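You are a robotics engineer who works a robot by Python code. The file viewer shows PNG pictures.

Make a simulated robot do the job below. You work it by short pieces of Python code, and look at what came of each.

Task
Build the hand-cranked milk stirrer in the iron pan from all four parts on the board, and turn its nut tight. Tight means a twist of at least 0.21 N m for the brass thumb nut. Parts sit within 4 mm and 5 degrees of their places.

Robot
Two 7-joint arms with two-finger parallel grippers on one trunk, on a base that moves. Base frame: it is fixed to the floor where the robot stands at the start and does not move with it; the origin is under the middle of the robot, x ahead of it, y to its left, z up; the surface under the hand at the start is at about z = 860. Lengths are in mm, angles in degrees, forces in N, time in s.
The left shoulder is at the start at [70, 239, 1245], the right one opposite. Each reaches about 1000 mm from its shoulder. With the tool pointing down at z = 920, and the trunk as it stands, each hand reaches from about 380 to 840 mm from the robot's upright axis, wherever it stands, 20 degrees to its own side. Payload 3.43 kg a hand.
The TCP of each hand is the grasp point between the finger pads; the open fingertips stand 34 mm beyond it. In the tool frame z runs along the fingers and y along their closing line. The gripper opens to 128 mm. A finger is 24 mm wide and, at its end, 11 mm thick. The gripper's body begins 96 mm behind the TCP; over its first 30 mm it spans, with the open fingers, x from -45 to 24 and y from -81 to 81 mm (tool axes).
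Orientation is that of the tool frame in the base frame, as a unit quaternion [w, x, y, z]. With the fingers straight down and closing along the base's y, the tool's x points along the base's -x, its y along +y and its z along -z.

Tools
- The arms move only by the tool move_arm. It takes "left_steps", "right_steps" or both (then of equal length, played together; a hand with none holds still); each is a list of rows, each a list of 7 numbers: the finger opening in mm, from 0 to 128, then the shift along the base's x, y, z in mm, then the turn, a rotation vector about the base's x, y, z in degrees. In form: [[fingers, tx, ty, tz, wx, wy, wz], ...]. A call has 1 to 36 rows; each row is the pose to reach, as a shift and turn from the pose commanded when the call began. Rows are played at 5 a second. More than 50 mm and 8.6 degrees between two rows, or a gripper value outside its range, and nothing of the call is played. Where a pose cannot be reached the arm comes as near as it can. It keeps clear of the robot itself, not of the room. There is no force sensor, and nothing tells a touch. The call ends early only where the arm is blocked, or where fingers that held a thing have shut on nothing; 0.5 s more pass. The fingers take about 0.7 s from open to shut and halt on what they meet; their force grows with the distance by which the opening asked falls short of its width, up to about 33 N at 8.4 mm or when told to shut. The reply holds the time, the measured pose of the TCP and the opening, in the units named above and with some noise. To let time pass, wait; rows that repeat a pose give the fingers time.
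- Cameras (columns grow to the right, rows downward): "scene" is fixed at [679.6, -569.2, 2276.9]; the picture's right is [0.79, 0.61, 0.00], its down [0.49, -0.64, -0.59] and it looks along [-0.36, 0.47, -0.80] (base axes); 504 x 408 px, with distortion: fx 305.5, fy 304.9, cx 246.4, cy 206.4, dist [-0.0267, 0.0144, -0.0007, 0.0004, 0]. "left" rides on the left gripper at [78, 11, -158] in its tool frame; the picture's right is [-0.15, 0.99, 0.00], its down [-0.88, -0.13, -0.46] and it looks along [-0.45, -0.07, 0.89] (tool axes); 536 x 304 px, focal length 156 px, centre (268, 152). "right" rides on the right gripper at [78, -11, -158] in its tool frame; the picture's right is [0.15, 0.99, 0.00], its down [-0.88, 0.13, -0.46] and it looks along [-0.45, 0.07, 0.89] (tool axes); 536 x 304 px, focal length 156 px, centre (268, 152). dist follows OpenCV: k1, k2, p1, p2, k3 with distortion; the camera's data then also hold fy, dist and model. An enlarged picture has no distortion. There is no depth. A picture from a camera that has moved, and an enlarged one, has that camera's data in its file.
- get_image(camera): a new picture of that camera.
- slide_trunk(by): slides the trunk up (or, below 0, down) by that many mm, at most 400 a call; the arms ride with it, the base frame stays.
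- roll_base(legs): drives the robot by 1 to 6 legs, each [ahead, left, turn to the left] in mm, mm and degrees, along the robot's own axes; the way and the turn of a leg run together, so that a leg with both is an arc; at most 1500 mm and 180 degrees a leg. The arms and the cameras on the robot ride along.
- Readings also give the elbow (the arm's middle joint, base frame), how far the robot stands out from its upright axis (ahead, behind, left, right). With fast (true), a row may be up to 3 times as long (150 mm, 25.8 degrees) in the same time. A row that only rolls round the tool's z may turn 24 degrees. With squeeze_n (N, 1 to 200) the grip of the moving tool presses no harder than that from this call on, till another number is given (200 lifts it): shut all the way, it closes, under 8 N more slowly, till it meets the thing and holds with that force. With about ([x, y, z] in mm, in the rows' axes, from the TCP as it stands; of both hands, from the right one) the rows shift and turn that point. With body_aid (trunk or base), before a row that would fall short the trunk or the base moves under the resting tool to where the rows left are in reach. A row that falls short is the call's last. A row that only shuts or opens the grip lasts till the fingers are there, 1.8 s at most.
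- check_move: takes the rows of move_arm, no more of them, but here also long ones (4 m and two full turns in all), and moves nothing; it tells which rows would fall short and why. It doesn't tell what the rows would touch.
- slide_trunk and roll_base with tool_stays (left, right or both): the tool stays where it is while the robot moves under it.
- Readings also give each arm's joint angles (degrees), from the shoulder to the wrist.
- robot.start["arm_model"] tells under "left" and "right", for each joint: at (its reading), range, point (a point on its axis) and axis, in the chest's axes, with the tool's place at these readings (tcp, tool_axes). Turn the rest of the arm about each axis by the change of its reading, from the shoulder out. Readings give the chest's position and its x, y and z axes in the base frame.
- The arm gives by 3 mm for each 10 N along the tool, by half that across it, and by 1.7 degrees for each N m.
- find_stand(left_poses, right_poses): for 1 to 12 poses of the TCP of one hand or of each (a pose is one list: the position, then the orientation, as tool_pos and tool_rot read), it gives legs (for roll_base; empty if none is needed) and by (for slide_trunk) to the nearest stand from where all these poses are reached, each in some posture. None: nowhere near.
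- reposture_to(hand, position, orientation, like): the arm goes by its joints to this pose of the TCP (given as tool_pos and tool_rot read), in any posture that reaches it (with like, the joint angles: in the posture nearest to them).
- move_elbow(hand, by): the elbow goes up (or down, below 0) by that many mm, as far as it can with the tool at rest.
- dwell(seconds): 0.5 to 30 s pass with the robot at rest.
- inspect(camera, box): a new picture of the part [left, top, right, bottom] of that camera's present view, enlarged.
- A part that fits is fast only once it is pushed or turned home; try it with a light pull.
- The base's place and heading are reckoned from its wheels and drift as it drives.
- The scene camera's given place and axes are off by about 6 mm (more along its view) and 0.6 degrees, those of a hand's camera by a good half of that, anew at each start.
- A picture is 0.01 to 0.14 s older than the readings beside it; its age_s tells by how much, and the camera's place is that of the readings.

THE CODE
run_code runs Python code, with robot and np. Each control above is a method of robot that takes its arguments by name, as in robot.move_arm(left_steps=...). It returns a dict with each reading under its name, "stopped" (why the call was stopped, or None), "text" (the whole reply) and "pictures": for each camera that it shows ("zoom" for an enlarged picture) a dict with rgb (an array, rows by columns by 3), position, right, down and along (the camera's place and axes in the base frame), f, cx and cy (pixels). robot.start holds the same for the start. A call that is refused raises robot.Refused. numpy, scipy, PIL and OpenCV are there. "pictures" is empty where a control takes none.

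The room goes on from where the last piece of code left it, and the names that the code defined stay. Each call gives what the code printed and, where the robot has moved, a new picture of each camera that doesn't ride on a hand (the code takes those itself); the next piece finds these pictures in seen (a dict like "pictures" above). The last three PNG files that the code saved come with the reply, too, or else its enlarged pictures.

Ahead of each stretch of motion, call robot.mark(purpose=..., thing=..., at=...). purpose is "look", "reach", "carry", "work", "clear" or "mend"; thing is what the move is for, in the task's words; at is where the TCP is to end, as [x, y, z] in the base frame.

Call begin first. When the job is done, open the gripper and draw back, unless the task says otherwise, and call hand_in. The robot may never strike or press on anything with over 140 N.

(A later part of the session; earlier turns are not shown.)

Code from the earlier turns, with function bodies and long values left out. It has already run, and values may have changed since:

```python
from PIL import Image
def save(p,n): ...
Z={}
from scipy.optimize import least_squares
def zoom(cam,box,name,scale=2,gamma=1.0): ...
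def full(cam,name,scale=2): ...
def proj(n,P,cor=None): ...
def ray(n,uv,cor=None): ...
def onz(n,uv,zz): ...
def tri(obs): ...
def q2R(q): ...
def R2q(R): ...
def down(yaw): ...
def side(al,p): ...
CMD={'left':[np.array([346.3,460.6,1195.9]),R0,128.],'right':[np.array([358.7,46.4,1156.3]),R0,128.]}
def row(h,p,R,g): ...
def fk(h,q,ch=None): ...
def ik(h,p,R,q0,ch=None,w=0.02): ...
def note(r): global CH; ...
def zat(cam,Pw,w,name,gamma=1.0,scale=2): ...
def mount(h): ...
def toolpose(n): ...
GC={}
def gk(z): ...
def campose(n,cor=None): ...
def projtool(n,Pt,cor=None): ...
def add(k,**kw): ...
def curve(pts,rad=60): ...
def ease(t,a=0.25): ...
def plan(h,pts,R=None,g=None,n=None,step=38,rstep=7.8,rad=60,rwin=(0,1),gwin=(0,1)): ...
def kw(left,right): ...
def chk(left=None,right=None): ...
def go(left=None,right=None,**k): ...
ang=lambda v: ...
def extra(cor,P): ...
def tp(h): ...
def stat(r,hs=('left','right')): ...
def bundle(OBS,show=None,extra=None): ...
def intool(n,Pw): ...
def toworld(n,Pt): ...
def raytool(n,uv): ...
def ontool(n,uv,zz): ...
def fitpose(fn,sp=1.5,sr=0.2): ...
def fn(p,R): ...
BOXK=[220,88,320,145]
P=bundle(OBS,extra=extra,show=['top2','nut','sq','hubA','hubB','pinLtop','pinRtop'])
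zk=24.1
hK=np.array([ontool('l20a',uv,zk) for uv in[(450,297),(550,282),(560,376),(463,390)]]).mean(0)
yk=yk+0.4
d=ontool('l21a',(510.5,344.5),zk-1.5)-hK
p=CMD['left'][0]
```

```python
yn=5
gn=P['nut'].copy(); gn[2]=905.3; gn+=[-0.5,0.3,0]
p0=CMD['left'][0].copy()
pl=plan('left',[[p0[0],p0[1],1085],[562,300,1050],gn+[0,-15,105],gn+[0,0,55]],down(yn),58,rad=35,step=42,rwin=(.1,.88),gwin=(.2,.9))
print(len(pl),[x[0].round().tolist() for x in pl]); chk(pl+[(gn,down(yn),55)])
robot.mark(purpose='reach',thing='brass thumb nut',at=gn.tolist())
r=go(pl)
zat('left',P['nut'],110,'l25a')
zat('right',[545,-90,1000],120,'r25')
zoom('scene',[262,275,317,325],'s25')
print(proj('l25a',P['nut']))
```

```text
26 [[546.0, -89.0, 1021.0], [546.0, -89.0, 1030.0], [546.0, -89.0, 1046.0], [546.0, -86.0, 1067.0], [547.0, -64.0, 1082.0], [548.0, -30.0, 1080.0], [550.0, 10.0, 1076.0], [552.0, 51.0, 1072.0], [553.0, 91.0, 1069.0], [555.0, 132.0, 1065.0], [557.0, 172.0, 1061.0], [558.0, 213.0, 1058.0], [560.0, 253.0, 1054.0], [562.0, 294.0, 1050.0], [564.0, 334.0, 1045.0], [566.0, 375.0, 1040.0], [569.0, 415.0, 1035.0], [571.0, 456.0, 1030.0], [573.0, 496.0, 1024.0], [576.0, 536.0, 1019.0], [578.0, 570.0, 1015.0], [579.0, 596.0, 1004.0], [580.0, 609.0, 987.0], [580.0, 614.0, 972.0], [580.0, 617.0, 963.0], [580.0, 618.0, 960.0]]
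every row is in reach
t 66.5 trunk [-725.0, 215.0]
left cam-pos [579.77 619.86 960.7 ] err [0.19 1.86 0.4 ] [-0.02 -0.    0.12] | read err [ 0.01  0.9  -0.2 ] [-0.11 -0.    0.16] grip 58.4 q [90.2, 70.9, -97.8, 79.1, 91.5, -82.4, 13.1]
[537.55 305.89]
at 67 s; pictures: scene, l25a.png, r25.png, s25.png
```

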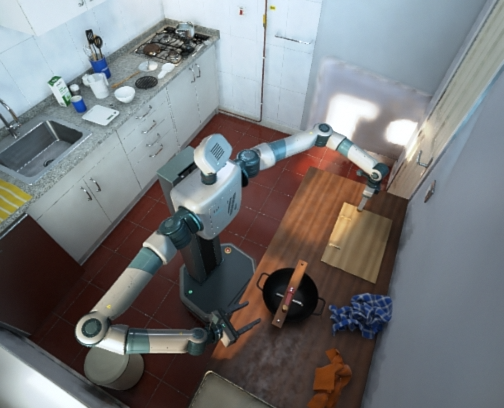

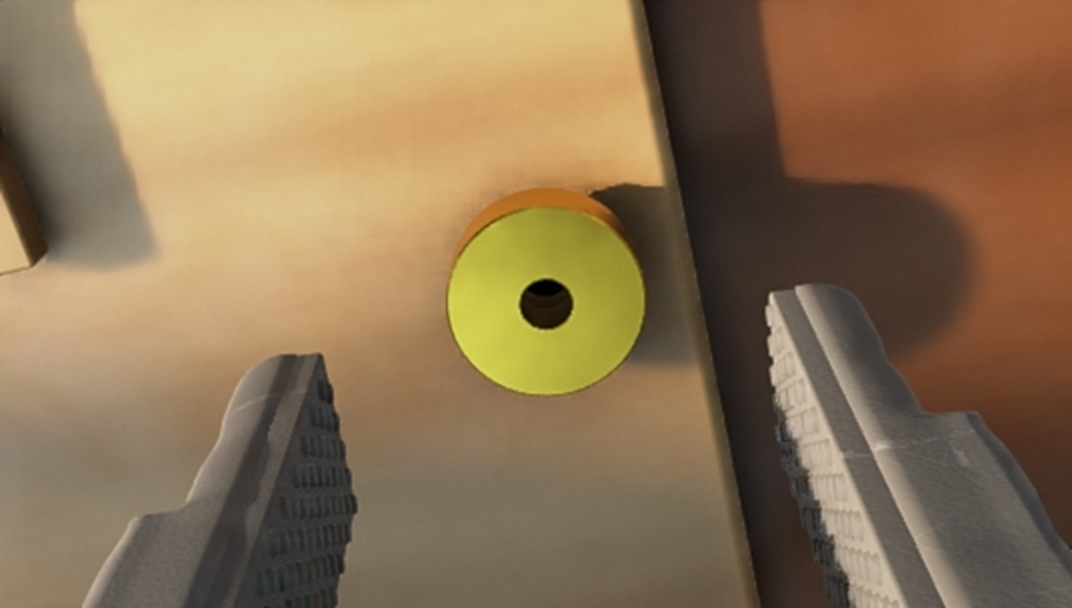

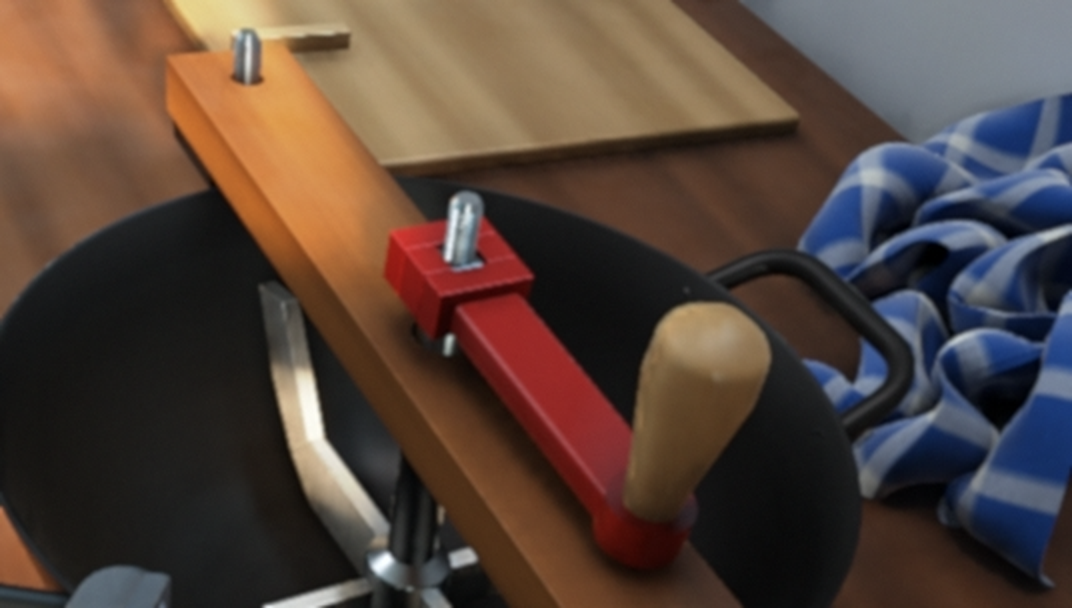

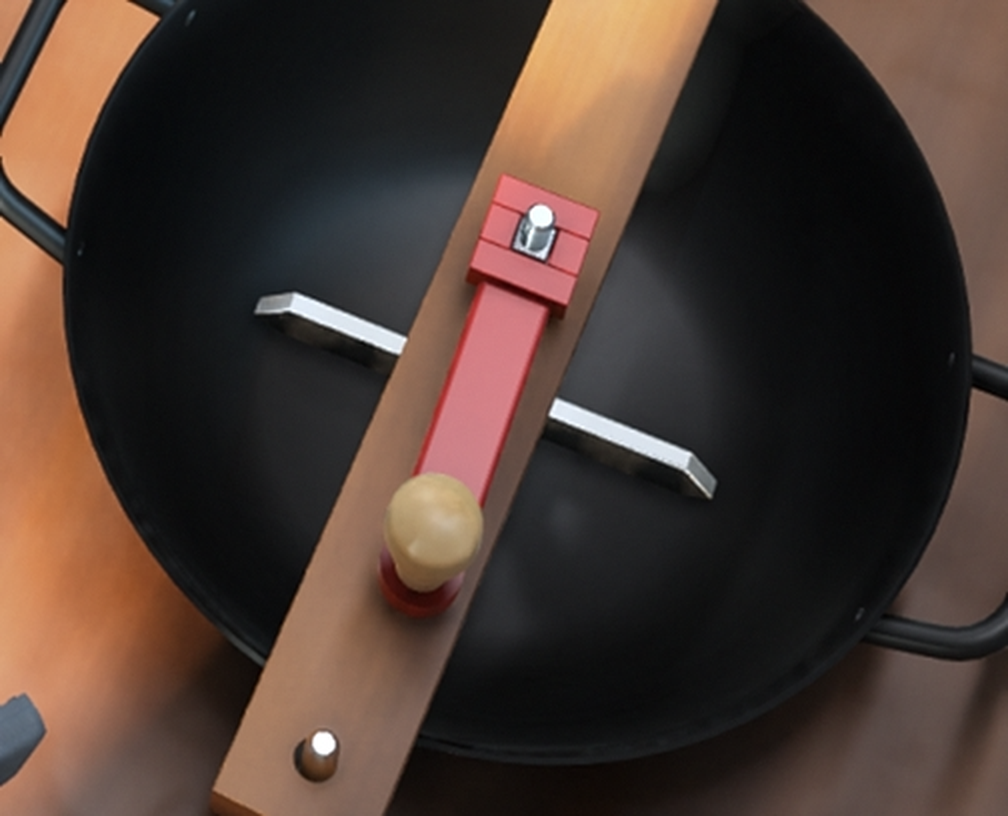

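```python
def fixpose(obs,sp=1.0,sr=.12):
    g=gk(Z[obs[0][0]+'.png'])
    def res(x):
        GC[g]=x; return np.r_[x[:3]/sp,x[3:]/sr,np.concatenate([proj(n,Pw)-uv for n,Pw,uv in obs])]
    s=least_squares(res,np.zeros(6)); GC[g]=s.x; print('pose fix',s.x,'res',s.fun[6:])
fixpose([('r25',P['pinLtop'],(247,32.5)),('r25',P['top2'],(466,198)),('r25',P['bcorner'],(797,119))])
K=tri({'s25':(434,523),'r25':(712,358)}); print('knob',K,np.linalg.norm((K-P['top2'])[:2]),ang(K-P['top2']),proj('s25',K),proj('r25',K),'dia',np.linalg.norm(onz('s25',(385,523),K[2])-onz('s25',(483,523),K[2])))
print('tip',onz('s25',(540.5,215),1008.8))
fixpose([('l25a',P['nut'],(546.5,304))])
print('nut in tool',intool('l25a',P['nut']),'dia',np.linalg.norm(onz('l25a',(446,302),885.4)-onz('l25a',(646,302),885.4)),np.linalg.norm(onz('l25a',(520,304),885.4)-onz('l25a',(573,304),885.4)))
# nut profile
for zz in (885.4,876,874,872,870):
    t=np.linspace(0,2*np.pi,200); c=np.c_[P['nut'][0]+17.7*np.cos(t),P['nut'][1]+17.7*np.sin(t),np.full(200,zz)]
    print(zz,proj('l9c',c).max(0),proj('l25a',c).min(0),proj('l2c',c).min(0))
thc=ang(K-P['top2'])
for pt in (20,25,30):
    Rk=side(thc,pt); zt=Rk.apply([0,0,1]); gk_=K+[0,0,0]-20*zt
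    print(pt,gk_,'cam',gk_+Rk.apply([78,-11,-158])-P['top2'])
    chk(None,[(gk_-60*zt,Rk,50),(gk_,Rk,50)])
```

```text
pose fix [ 1.1   0.71  0.58  0.15  0.23 -0.07] res [ 0.51  0.63 -0.15  0.35  0.05 -1.37]
knob [ 561.94 -149.22 1025.84] 95.78223325842366 -75.22737770627272 [434.25 524.34] [710.76 357.04] dia 24.889153921050408
tip [ 537.85  -57.03 1008.8 ]
pose fix [-1.1   0.23  0.04 -0.01 -0.07 -0.01] res [-0.18  0.04]
nut in tool [-0.04 -0.73 75.34] dia 31.697356169872588 8.405065532125338
885.4 [757.04 503.01] [434.7  194.06] [625.58 234.54]
876 [836.1  513.43] [437.95 177.99] [571.2 232.7]
874 [851.81 515.51] [438.61 174.72] [560.09 232.33]
872 [867.18 517.54] [439.26 171.49] [549.15 231.96]
870 [882.2  519.52] [439.91 168.31] [538.36 231.6 ]
20 [ 566.73 -167.39 1032.68] cam [  49.63 -231.36  151.24]
every row is in reach
25 [ 566.56 -166.75 1034.29] cam [  46.52 -219.54  162.98]
every row is in reach
30 [ 566.35 -165.97 1035.84] cam [  43.15 -206.77  173.61]
every row is in reach
at 67 s; pictures: scene
```

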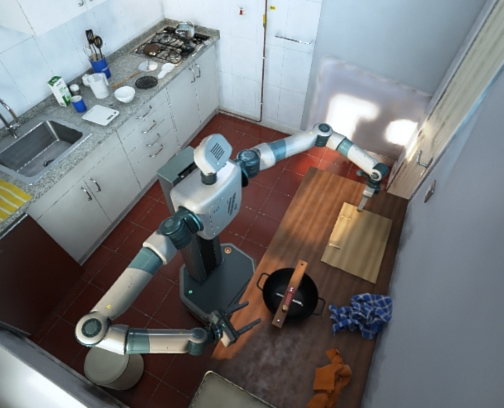

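```python
Rk=side(thc,25); zt=Rk.apply([0,0,1]); gkn=K+[0,0,1]-21*zt
pr=plan('right',[gkn-65*zt,gkn],Rk,52,rad=40,step=26)
print([(x[1].inv().apply(K-x[0]).round().tolist(),round(x[2])) for x in pr])
gn=np.array([gn[0]+0.05,gn[1]-0.6,906.0])
pl=plan('left',[gn],g=48,n=len(pr))
ok=all((lambda k,g: k[2]>34+18 or abs(k[1])<g/2-18)(x[1].inv().apply(K-x[0]),x[2]) for x in pr); print(ok)
if ok:
    robot.mark(purpose='reach',thing='brass thumb nut, and the crank knob with the other hand',at=gn.tolist())
    r=go(pl,pr)
    BOXN=[226,118,316,169]
    zoom('left',BOXN,'l26a'); full('right','r26'); zat('right',(K+P['top2'])/2,110,'r26a')
    print(projtool('l26a',[0,0,21]),proj('r26a',K),proj('r26a',P['top2']))
```

```text
[([30.0, 52.0, 146.0], 70), ([25.0, 47.0, 136.0], 68), ([18.0, 38.0, 122.0], 66), ([11.0, 26.0, 108.0], 63), ([5.0, 12.0, 97.0], 61), ([1.0, -1.0, 84.0], 59), ([-1.0, -5.0, 63.0], 56), ([-1.0, -2.0, 40.0], 54), ([-1.0, -0.0, 26.0], 52), ([-1.0, -0.0, 21.0], 52)]
True
t 69.9 trunk [-725.0, 215.0]
left cam-pos [580.73 617.49 907.75] err [1.09 0.09 1.75] [-0.24  0.27  0.14] | read err [ 0.06 -0.5   2.1 ] [-0.01  0.23  0.04] grip 48.1 q [87.2, 69.4, -102.4, 77.5, 92.4, -75.1, 12.9]
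right cam-pos [ 562.75 -170.87 1037.17] err [-4.04 -3.24  1.45] [ 0.08  0.18 -0.07] | read err [-0.69 -2.38  0.59] [0.13 0.08 0.1 ] grip 53.8 q [93.9, 52.3, -113.2, 94.1, -16.5, 58.4, -99.5]
[537.07 329.65] [527.77 509.66] [534.1  156.68]
at 70 s; pictures: scene, l26a.png, r26.png, r26a.png
```

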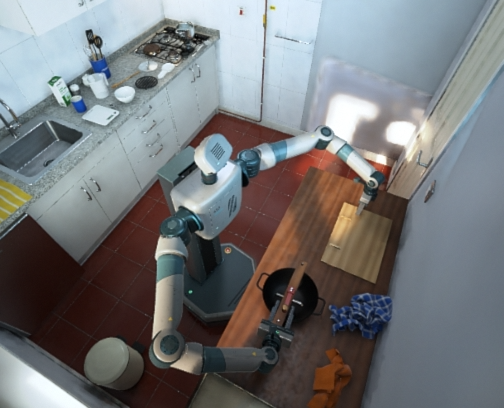

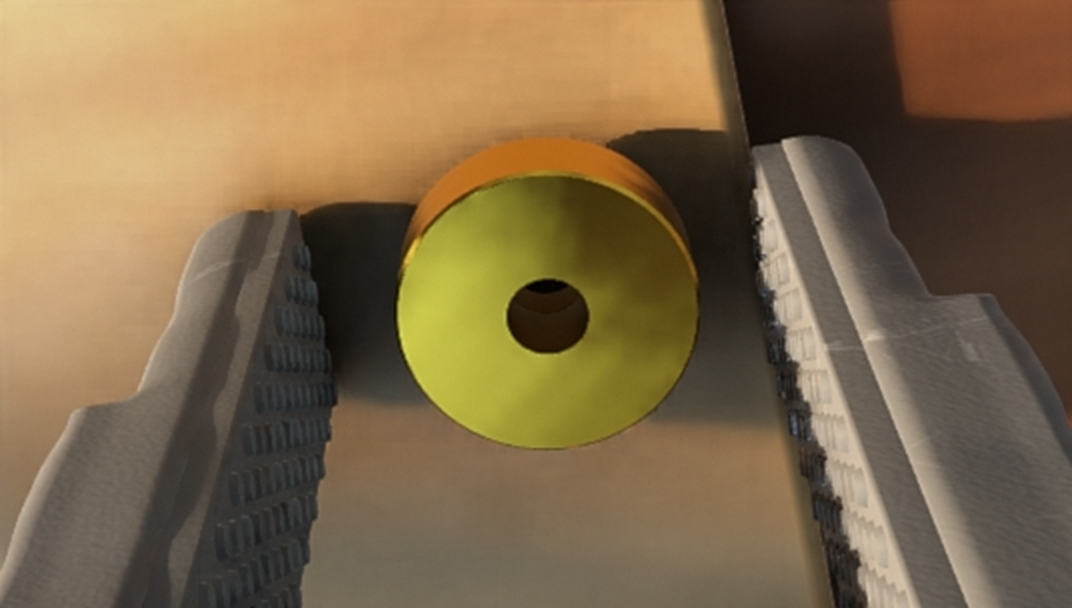

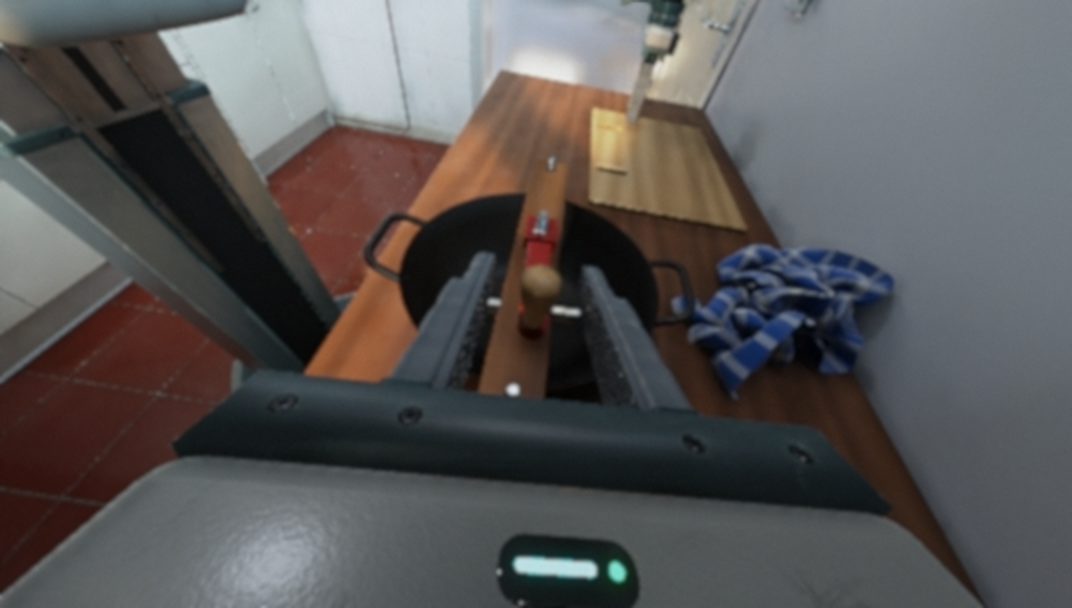

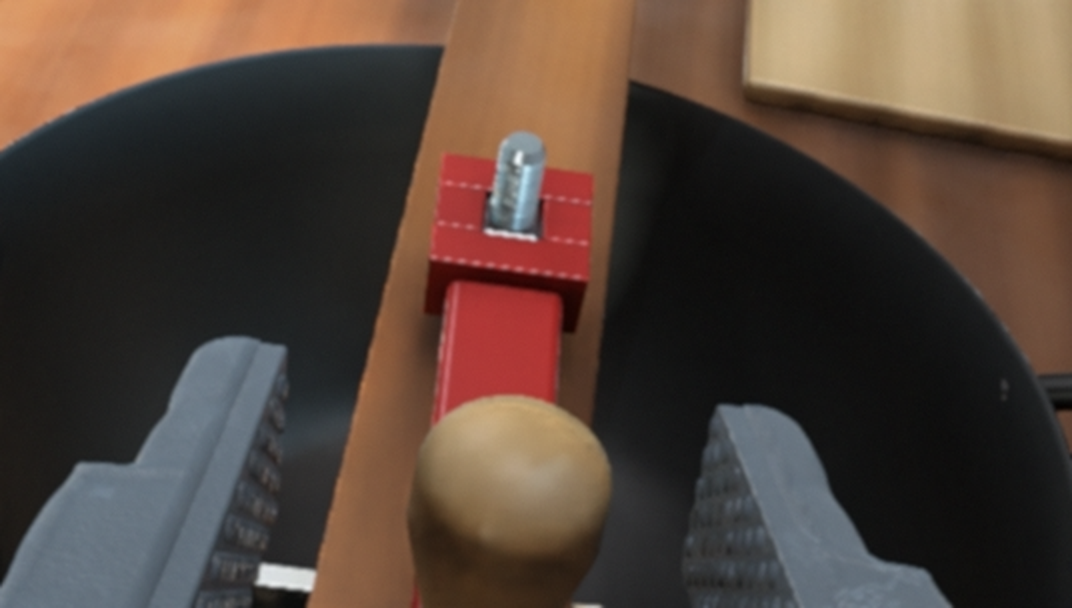

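```python
for zz in (20,21,22,23): print(zz,ontool('l26a',(547.5,316),zz),np.linalg.norm(ontool('l26a',(396,313),zz)-ontool('l26a',(700,310),zz)))
fixpose([('r26a',np.array([537.7,-56.8,1008.8]),(523,143)),('r26a',K,(512,492)),('r26',P['pinRtop'],(513.5,389.5)),('r26',P['pinLtop'],(552,158))],sp=1.5,sr=.2)
print(intool('r26a',K),toolpose('r26a')[0]-CMD['right'][0])
```

```text
20 [ 1.84  1.31 20.  ] 31.179361843394943
21 [ 1.38  1.27 21.  ] 31.35832252901375
22 [ 0.93  1.24 22.  ] 31.537283214632556
23 [ 0.48  1.2  23.  ] 31.716243900251364
pose fix [ 1.59  1.77  0.65 -0.11  0.09  0.04] res [-0.28  0.    0.27  0.18 -0.32 -0.49  0.78  0.1 ]
[ 0.54  2.51 24.33] [-1.65 -3.79 -0.09]
at 70 s; pictures: none, as the robot has not moved
```

```python
p=CMD['left'][0]+down(yn).apply([0.9,1.1,0.6]); q=CMD['right'][0]+Rk.apply([1.5,2.4,3])
robot.mark(purpose='reach',thing='brass thumb nut, and the crank knob with the other hand',at=p.tolist())
r=go([(p,down(yn),44),(p,down(yn),0)],[(q,Rk,44),(q,Rk,27)])
zoom('left',BOXN,'l27a'); zat('right',(K+P['top2'])/2,110,'r27a')
print(projtool('l27a',[0,0,21.4]))
```

```text
t 71.1 trunk [-725.0, 215.0]
left cam-pos [579.01 618.31 906.67] err [ 0.36 -0.1   1.27] [-0.01  0.03  0.22] | read err [-0.65 -0.22  1.2 ] [-0.    0.11  0.04] grip 31.4 q [86.6, 69.8, -101.3, 77.9, 91.9, -75.5, 13.0]
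right cam-pos [ 563.07 -166.01 1036.44] err [-5.19 -2.24  0.64] [-0.09  0.19  0.02] | read err [-2.56 -0.83  1.1 ] [-0.11  0.14 -0.04] grip 26.7 q [94.8, 51.7, -114.1, 94.1, -15.8, 58.0, -99.4]
[537.01 328.04]
at 71 s; pictures: scene, l27a.png, r27a.png
```

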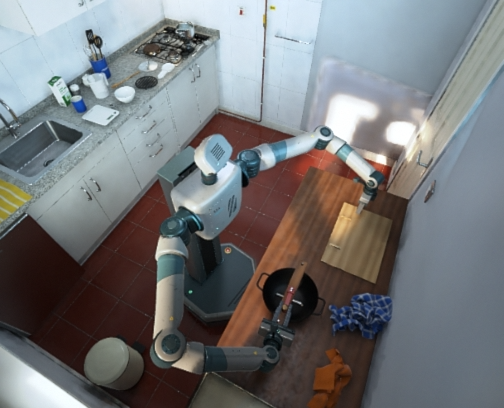

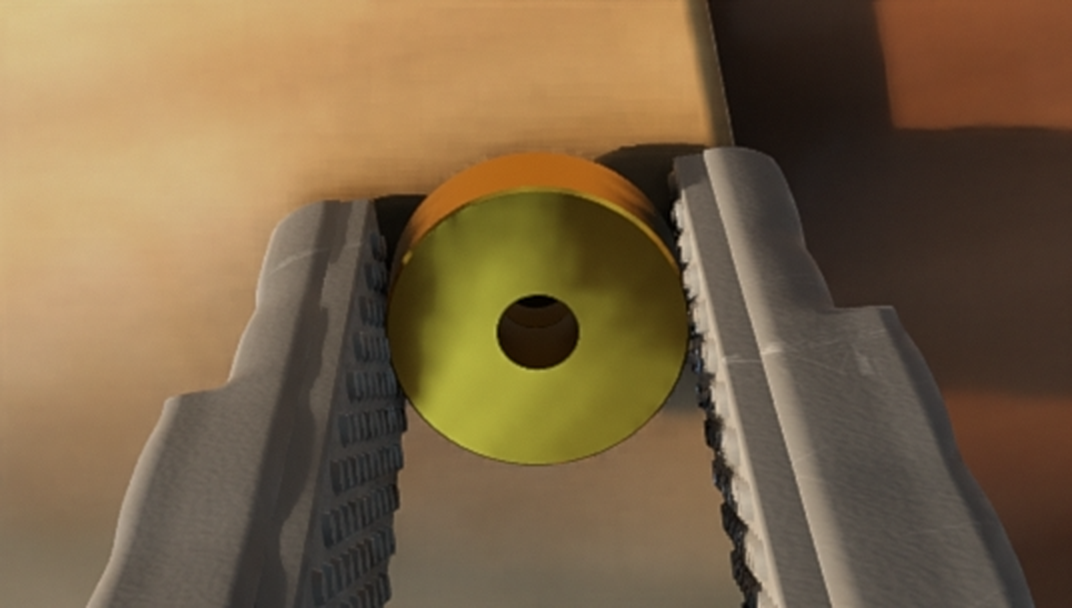

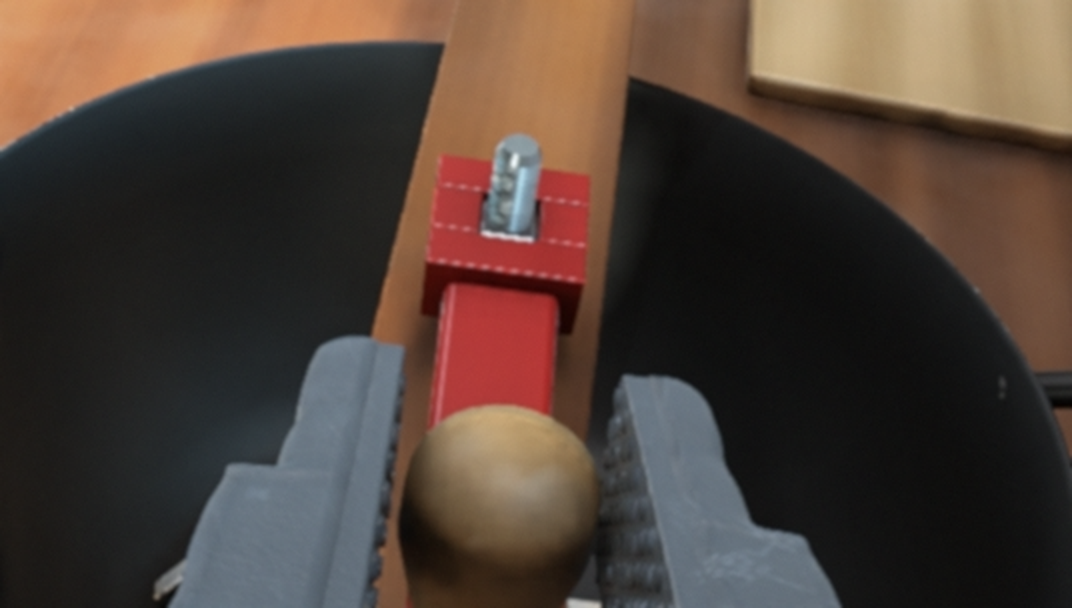

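```python
hN=ontool('l27a',(538,332),21.3); print(hN)
TIP=np.array([537.7,-56.8,1008.8]); y0=72
pn=TIP-down(y0).apply(hN+[0,0,16.8])+[0,0,10]-np.array([0.3,0.7,0.3]); print(pn)
p0=CMD['left'][0]
pl=plan('left',[p0+[0,-5,95],[560,300,1060],pn+[2,20,22],pn],down(y0),rad=55,step=42,rwin=(.08,.88))
print(len(pl)); chk(pl+[(pn-[0,0,12],down(y0-a),0) for a in(0,80,160,240,315)])
robot.mark(purpose='carry',thing='brass thumb nut onto the thread',at=(pn-[0,0,12]).tolist())
r=go(pl)
BOXR=[226,80,316,131]
zoom('left',[222,104,322,161],'l28a'); zoom('right',BOXR,'r28'); full('left','l28')
```

```text
[-0.42  0.05 21.3 ]
[ 537.31  -57.91 1056.6 ]
25
every row is in reach
t 77.4 trunk [-725.0, 215.0]
left cam-pos [ 535.71  -56.76 1055.72] err [-1.6   1.15 -0.88] [ 0.01  0.16 -0.11] | read err [-2.01  0.81 -0.3 ] [ 0.03  0.16 -0.3 ] grip 31.4 q [100.2, 9.7, -95.0, 99.4, 99.3, -85.0, 160.7]
at 77 s; pictures: scene, l28a.png, r28.png, l28.png
```

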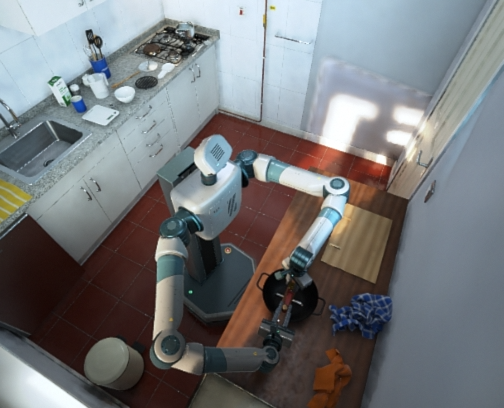

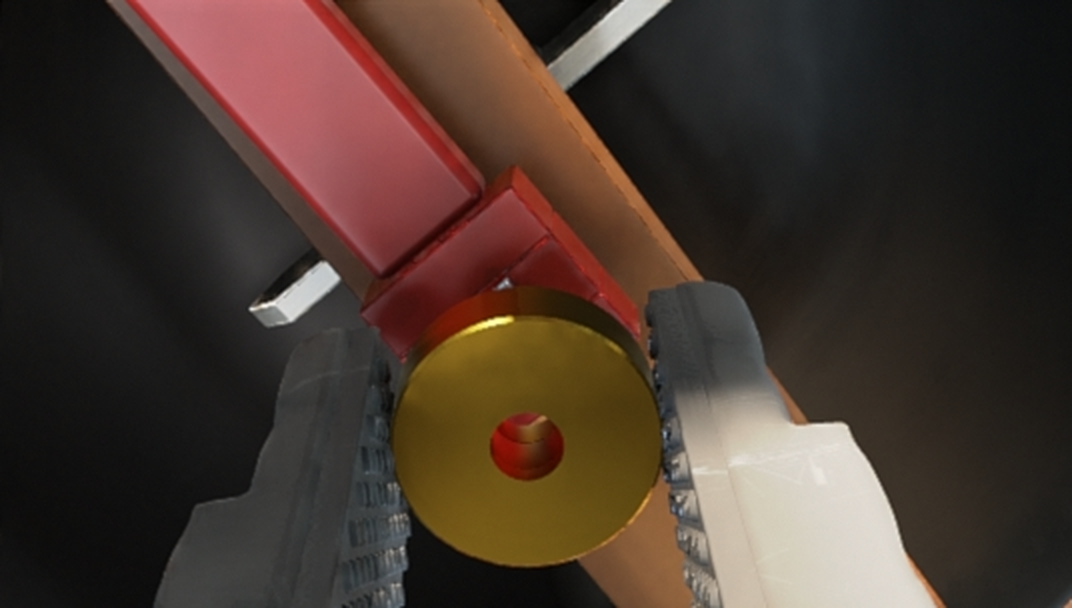

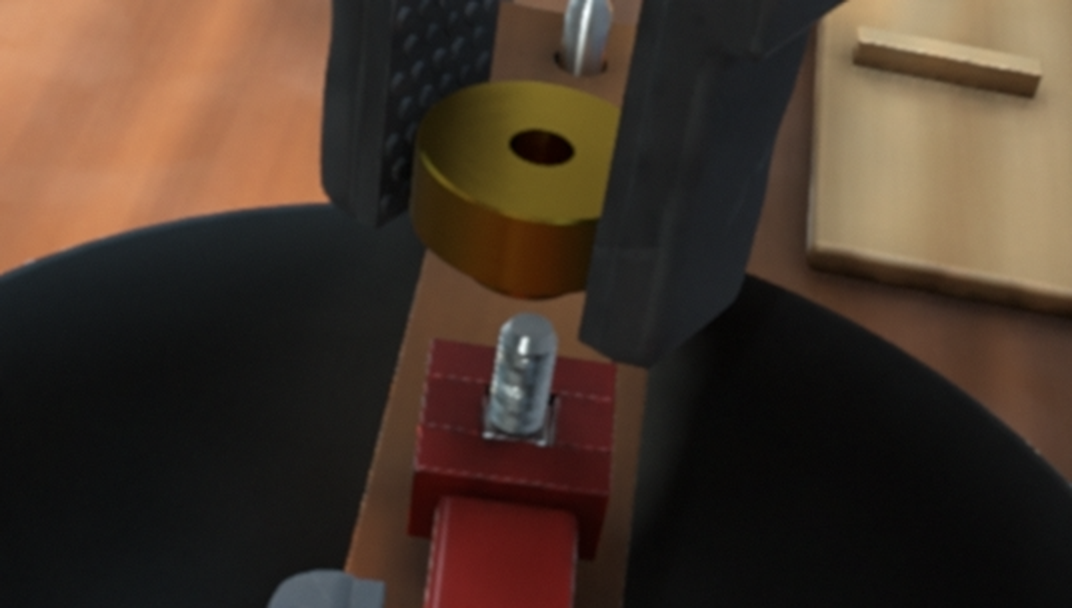

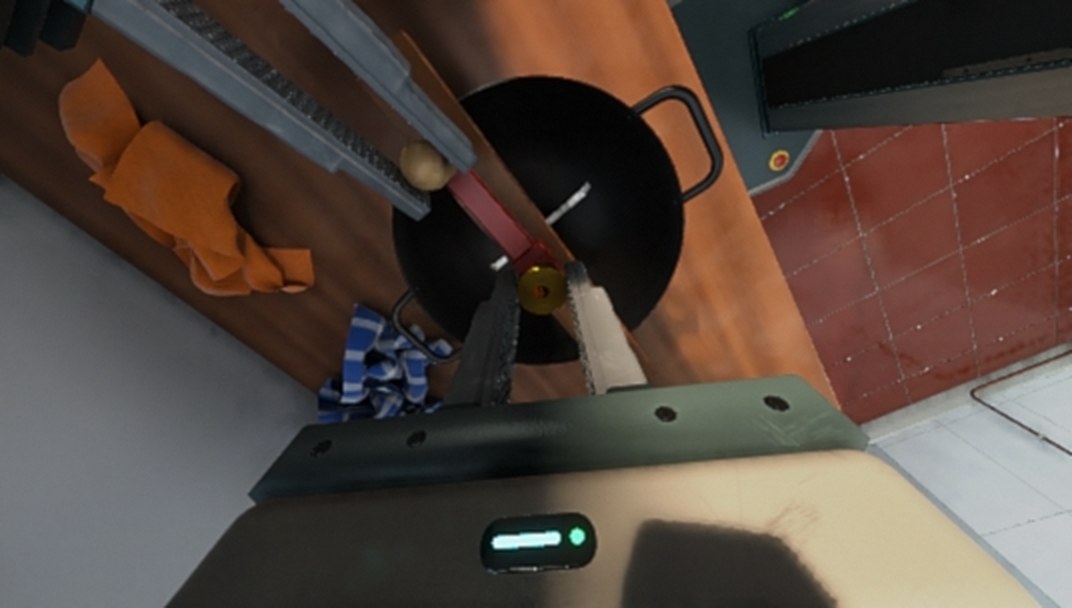

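```python
def local(obs,fixed,extra=None,sp=1.0,sr=.12):
    names=[k for k in obs if k not in fixed]
    gname={gk(Z[n+'.png']):n for k in obs for n in obs[k] if Z[n+'.png']['cam']!='scene'}; gs=list(gname); ng=6*len(gs)
    x0=np.concatenate([GC.get(g,np.zeros(6)) for g in gs]+[tri(obs[k]) for k in names])
    def un(x):
        for i,g in enumerate(gs): GC[g]=x[6*i:6*i+6].copy()
        Q=dict(fixed); Q.update({k:x[ng+3*i:ng+3*i+3] for i,k in enumerate(names)}); return Q
    def res(x):
        Q=un(x); r=[x[:ng]/np.concatenate([np.array([sp]*3+[sr]*3)*(2 if g[0]=='right' else 1) for g in gs])]+[proj(n,Q[k])-uv for k in obs for n,uv in obs[k].items()]
        if extra: r.append(extra(Q))
        return np.concatenate(r)
    s=least_squares(res,x0,loss='soft_l1',f_scale=2); Q=un(s.x)
    for g in gs: print(gname[g],GC[g])
    for k in obs: print(k,Q[k],{n:np.round(proj(n,Q[k])-uv,1).tolist() for n,uv in obs[k].items()})
    return Q
LO={'tip':{'l24a':(507.5,378),'s25':(540.5,215),'r25':(466,198),'r28':(528.5,324)},
'fm':{'l24a':(408,478),'s25':(469,270),'r25':(442,296),'r28':(415,465),'l28a':(511,187)},
'fp':{'l24a':(650,444),'s25':(568,305),'r25':(534,277),'r28':(609,492),'l28a':(361,310)},
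'bm':{'l24a':(362,241),'s25':(503,174),'r25':(389,233),'r28':(433,339)},
'bp':{'l24a':(623,203),'s25':(600,210),'r28':(616,363)},
'pinLtop':{'r25':(247,32.5)},'bcorner':{'r25':(797,119)},
'nutH':{'r28':(541.5,147),'l28a':(527,446.5)}}
Q=local(LO,{k:P[k] for k in('pinLtop','bcorner')},extra=lambda Q:np.array([(intool('l28a',Q['nutH'])[2]-21.3)/.5,(Q['tip'][2]-1008.8)/.2]))
print('offset',Q['tip']-Q['nutH'],intool('l28a',Q['nutH']),toolpose('l28a')[0]-CMD['left'][0])
```

```text
l24a [-1.75 -2.26 -0.24  0.06 -0.01  0.01]
r25 [ 1.34  0.72  1.72  0.21  0.23 -0.09]
r28 [ 1.67  1.7  -1.22 -0.01 -0.05  0.03]
l28a [-0.11 -0.05 -0.71 -0.02 -0.02 -0.04]
tip [ 537.99  -57.02 1008.81] {'l24a': [-1.7, -0.1], 's25': [0.5, 0.2], 'r25': [1.4, 0.8], 'r28': [1.2, -0.2]}
fm [528.67 -74.38 993.23] {'l24a': [1.1, 0.3], 's25': [1.0, -3.8], 'r25': [-0.8, -0.6], 'r28': [0.3, 0.4], 'l28a': [0.6, -1.6]}
fp [555.27 -67.55 993.16] {'l24a': [-0.2, 0.4], 's25': [-0.3, 0.1], 'r25': [-1.3, 0.3], 'r28': [-0.6, 0.4], 'l28a': [-0.8, 2.3]}
bm [521.8  -47.99 994.73] {'l24a': [0.4, -0.4], 's25': [-1.0, 0.2], 'r25': [1.1, -0.5], 'r28': [-0.8, -0.0]}
bp [548.55 -41.15 995.2 ] {'l24a': [0.1, -0.3], 's25': [-0.4, 1.8], 'r28': [-0.2, -0.5]}
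pinLtop [509.54  87.24 983.52] {'r25': [-0.4, 0.4]}
bcorner [831.58 263.44 867.9 ] {'r25': [0.1, -0.5]}
nutH [ 535.78  -56.68 1034.93] {'r28': [0.2, -0.1], 'l28a': [0.1, -0.2]}
offset [  2.21  -0.34 -26.12] [-0.45  0.03 21.41] [-1.6   0.79 -0.26]
at 77 s; pictures: none, as the robot has not moved
```

```python
TIP=Q['tip'].copy()
p=CMD['left'][0]
r=go([(p+[1.6,-0.2,-3],down(y0),0),(p+[2.1,-0.3,-7.3],down(y0),0)])
BOXM=[222,104,322,161]
zoom('left',BOXM,'l29a'); zoom('right',BOXR,'r29')
print('ideal r',[proj('r28',TIP+[0,0,h]) for h in(20,18.8,16.8,14.8,10,2)])
pi_=TIP+[0,0,18.8]-down(y0).apply(hN)
print('ideal l',[projtool('l29a',down(y0).inv().apply(Q[k]-pi_)) for k in('fm','fp')])
```

```text
t 78.4 trunk [-725.0, 215.0]
left cam-pos [ 537.47  -58.66 1048.75] err [-1.94 -0.45 -0.55] [ 0.04  0.16 -0.08] | read err [-0.61  0.01 -0.7 ] [ 0.03  0.16 -0.3 ] grip 31.4 q [100.1, 9.4, -96.1, 98.9, 99.0, -84.1, 160.2]
ideal r [array([550.35, 195.54]), array([549.04, 203.69]), array([546.87, 217.16]), array([544.73, 230.45]), array([539.71, 261.68]), array([531.67, 311.7 ])]
ideal l [array([529.59, 195.94]), array([372.66, 326.06])]
at 78 s; pictures: scene, l29a.png, r29.png
```

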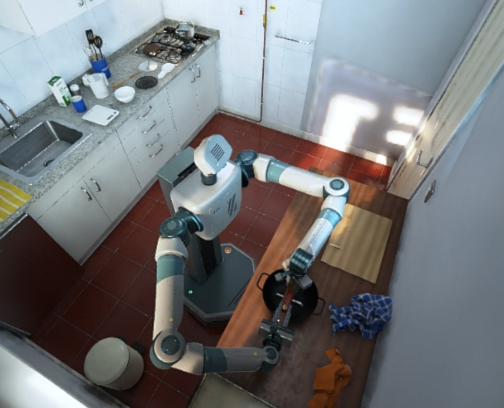

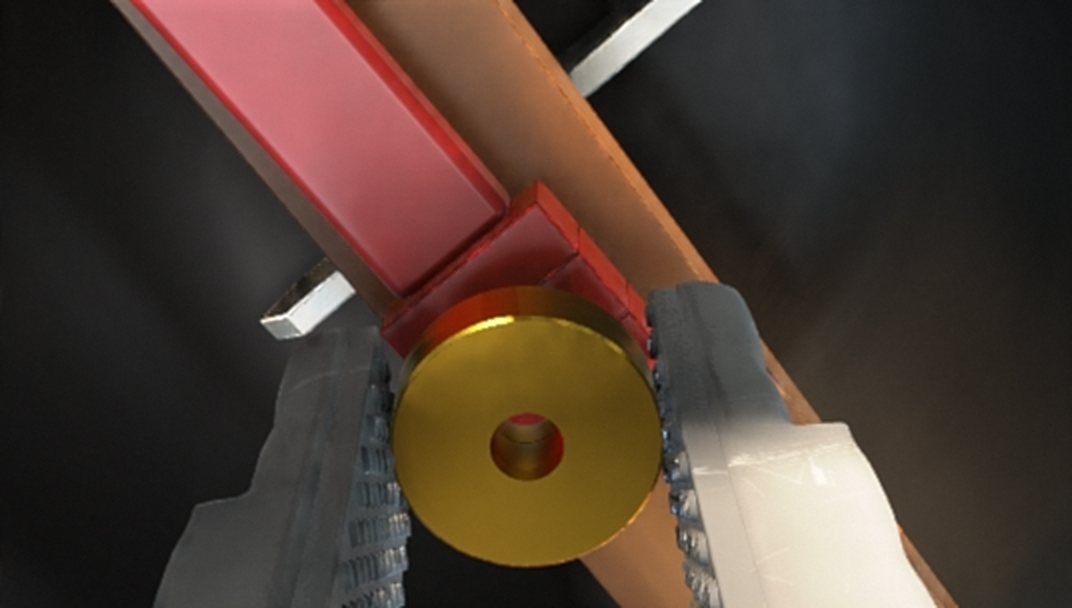

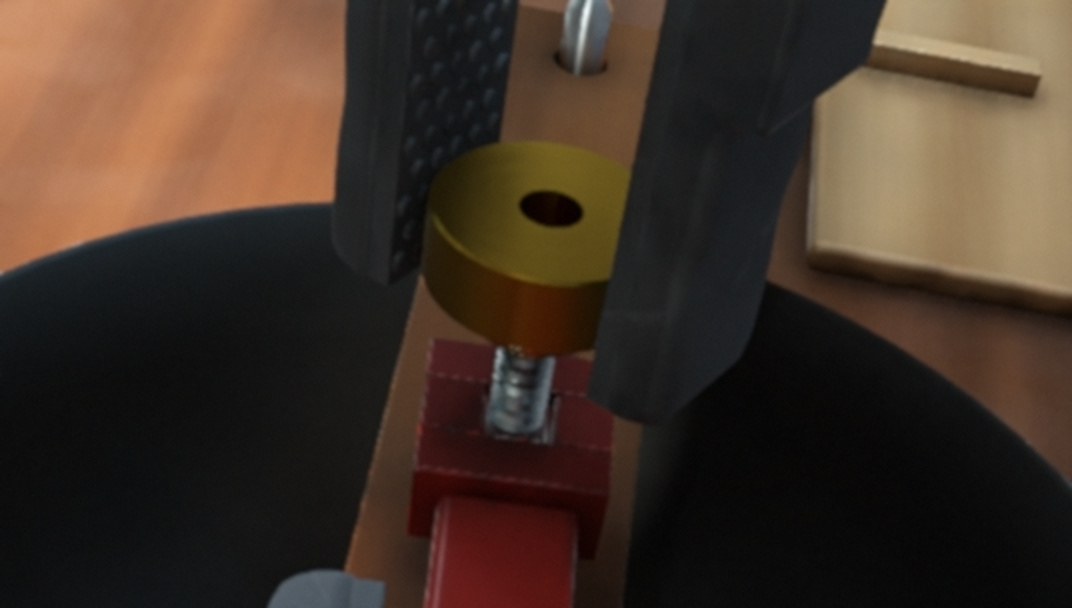

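```python
def fitnut(ruv,ln=None,lobs={}):
    def fn(p,R): return np.concatenate([proj('r28',p+R@hN)-ruv]+[(projtool(ln,(Q[k]-p)@R)-uv)/2 for k,uv in lobs.items()])
    p,R=fitpose(fn,sr=.15); w=p+R@(hN+[0,0,16.8]); print('nut bottom rel tip',w-TIP); return w-TIP
e=fitnut((551.5,208),'l29a',{'fm':(535,201),'fp':(381,329)})
p=CMD['left'][0]-[e[0]*.9,e[1]*.9,0]
r=go([(p+[0,0,-0.8],down(y0),0),(p+[0,0,-3],down(y0),0),(p+[0,0,-e[2]-3.8],down(y0),0)])
zoom('left',BOXM,'l30a'); zoom('right',BOXR,'r30')
print('ideal r',[(h,proj('r28',TIP+[0,0,16.8+h]).round(1).tolist()) for h in(0,-1,-2,-3,-4,-6,-8,-10,-12,-14,-15)])
```

```text
fit [-0.91 -0.13 -0.3  -0.    0.01 -0.01] sd [0.14 0.26 0.22 0.15 0.14 0.15] res [-0.09 -0.07  0.86 -0.5  -0.6   0.41]
nut bottom rel tip [ 0.59 -0.92  2.08]
t 79.6 trunk [-725.0, 215.0]
left cam-pos [ 538.92  -58.13 1042.38] err [ 0.04 -0.74 -1.04] [-0.01  0.03  0.02] | read err [-0.68 -1.01 -0.52] [ 0.03  0.16 -0.3 ] grip 31.4 q [99.6, 9.5, -96.4, 99.1, 98.5, -83.8, 160.5]
ideal r [(0, [546.9, 217.2]), (-1, [545.8, 223.8]), (-2, [544.7, 230.4]), (-3, [543.7, 237.0]), (-4, [542.6, 243.6]), (-6, [540.5, 256.5]), (-8, [538.5, 269.3]), (-10, [536.4, 282.0]), (-12, [534.4, 294.5]), (-14, [532.5, 306.8]), (-15, [531.5, 312.9])]
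at 80 s; pictures: scene, l30a.png, r30.png
```

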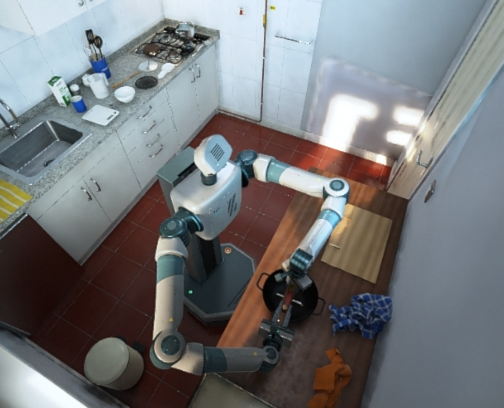

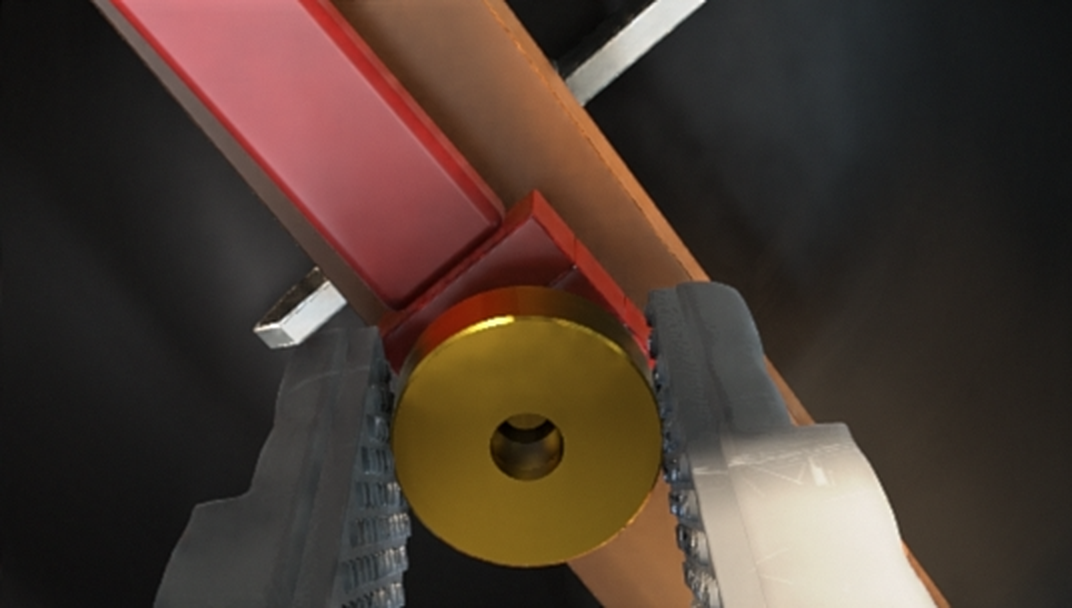

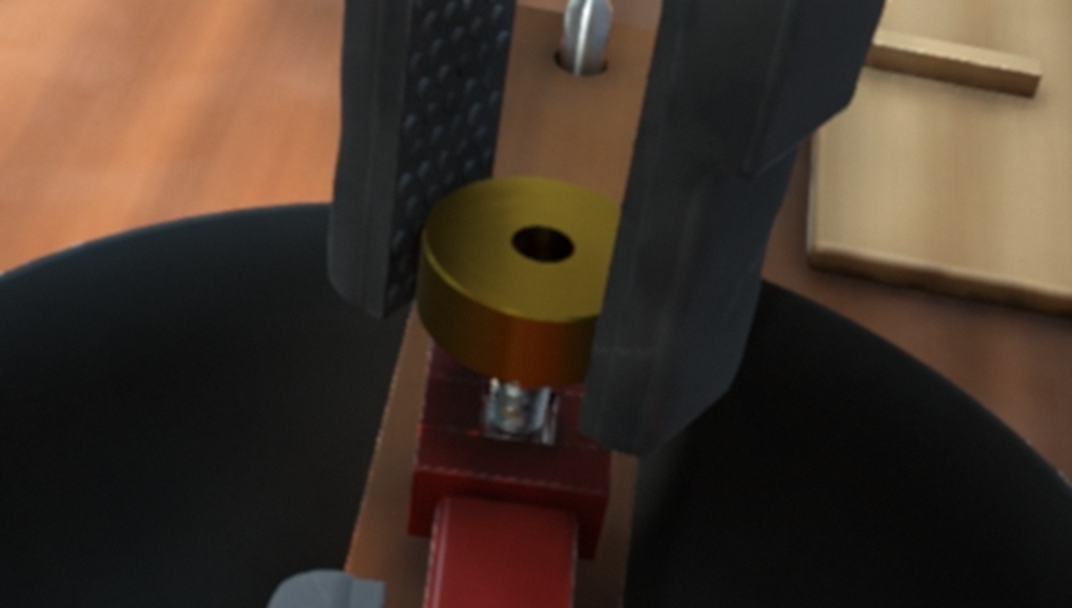

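```python
import cv2
def hole(n,guess):
    a=np.asarray(Image.open(n+'.png')).astype(float); g=a[...,0]+a[...,1]
    u,v=int(guess[0]),int(guess[1]); w=g[v-28:v+28,u-45:u+45]; th=(np.percentile(w,90)+np.percentile(w,10))/2
    m=(w<th).astype(np.uint8); cs,_=cv2.findContours(m,cv2.RETR_EXTERNAL,cv2.CHAIN_APPROX_NONE); c=cv2.convexHull(max(cs,key=cv2.contourArea)); M=cv2.moments(c)
    uv=np.array([M['m10']/M['m00']+u-45+.5,M['m01']/M['m00']+v-28+.5])
    hs=np.linspace(3,-18,211); pr_=proj('r28',TIP+np.c_[0*hs,0*hs,16.8+hs]); i=np.argmin(np.abs(pr_[:,1]-uv[1]))
    print(n,'hole',uv,'depth',round(hs[i],1),'side px',round(uv[0]-pr_[i,0],1)); return uv
hole('r30',(542,244))
p=CMD['left'][0]
r=go([(p+[0,0,-1.5],down(y0),0),(p+[0,0,-3],down(y0),0)])
zoom('left',BOXM,'l31a'); zoom('right',BOXR,'r31'); hole('r31',(541,254))
```

```text
r30 hole [542.9 244.6] depth -4.2 side px 0.5
t 80.3 trunk [-725.0, 215.0]
left cam-pos [ 538.75  -57.17 1042.5 ] err [-0.13  0.22  2.08] [-0.08  0.   -0.19] | read err [-1.08  0.89  0.98] [ 0.03  0.16 -0.3 ] grip 31.4 q [99.5, 9.6, -96.5, 99.2, 98.4, -83.7, 160.4]
r31 hole [544.75 251.7 ] depth -5.3 side px 3.5
at 80 s; pictures: scene, l31a.png, r31.png
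```

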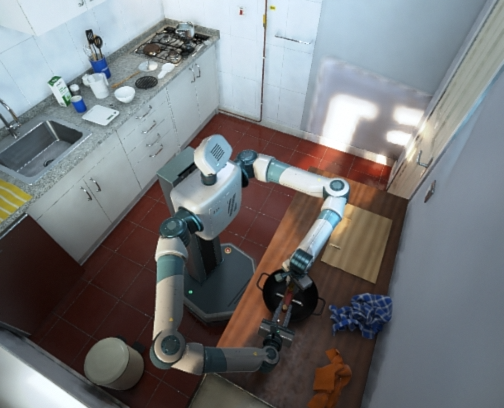

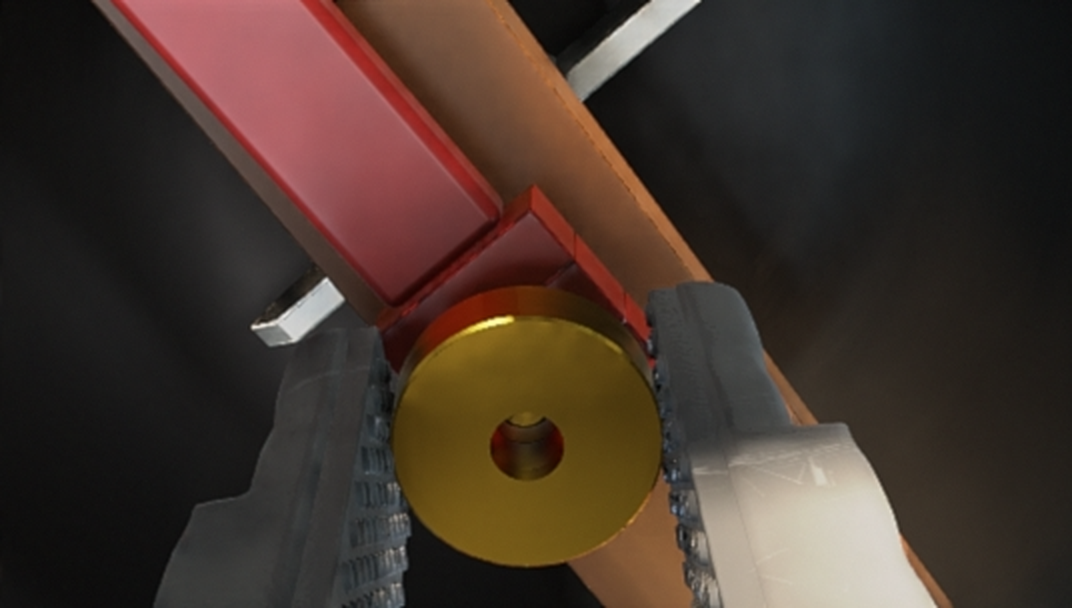

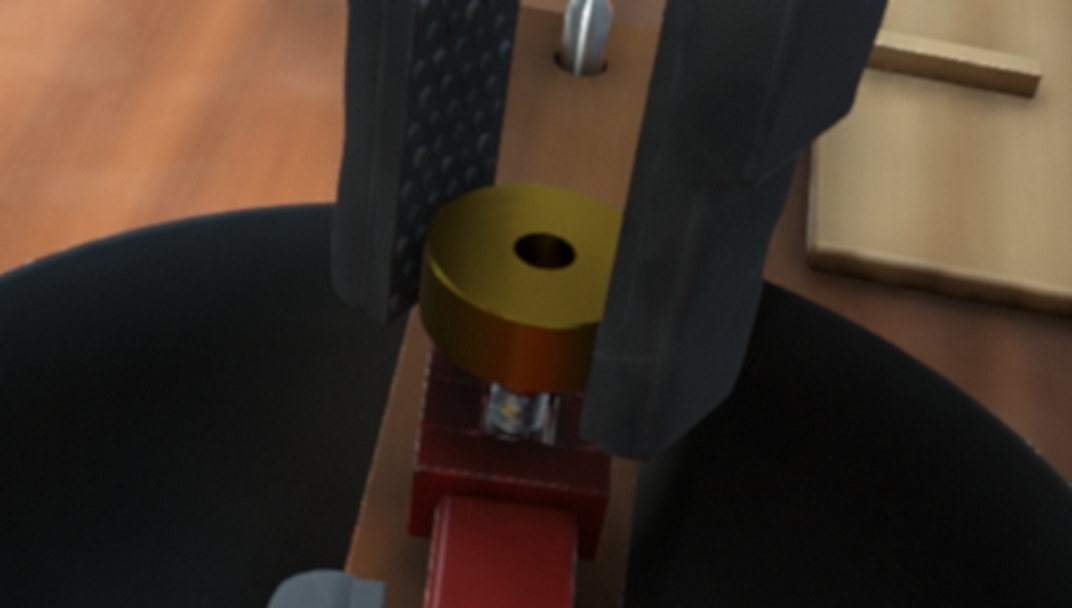

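```python
YAW=[y0]
def roll(to,dz=0,g=None,mx=23.5):
    p,R,g0=CMD['left']; g=g0 if g is None else g; a=to-YAW[0]; n=int(np.ceil(abs(a)/mx))+1
    w=np.ones(n); w[0]=w[-1]=0.5; s=np.cumsum(w)/w.sum()
    return [(p+[0,0,dz*t],YAW[0]+a*t,g) for t in s]
def goroll(rows,**k):
    p0=CMD['left'][0]
    st=[[float(g)]+[float(v) for v in p-p0]+[0.,0.,float(y-YAW[0])] for p,y,g in rows]
    r=robot.move_arm(left_steps=st,**k); note(r)
    p,y,g=rows[-1]; CMD['left']=[np.array(p),down(y),float(g)]; YAW[0]=y
    if r['stopped']: print('STOPPED',r['text'])
    print('t',r['time_s']); stat(r,['left']); return r
robot.mark(purpose='work',thing='brass thumb nut',at=(CMD['left'][0]-[0,0,1]).tolist())
r=goroll(roll(-76,-0.4),squeeze_n=12)
zoom('left',BOXM,'l32a'); zoom('right',BOXR,'r32'); hole('r32',(541,256))
```

```text
t 82.5
left cam-pos [ 538.42  -58.54 1040.53] err [-0.46 -1.15  0.52] [-0.02 -0.03  0.36] | read err [ 0.32 -0.31 -1.62] [-0.07 -0.09  0.22] grip 31.5 q [94.9, 9.9, -90.9, 99.3, 94.5, -89.0, 13.6]
r32 hole [543.5  265.93] depth -7.5 side px 4.5
at 82 s; pictures: scene, l32a.png, r32.png
```

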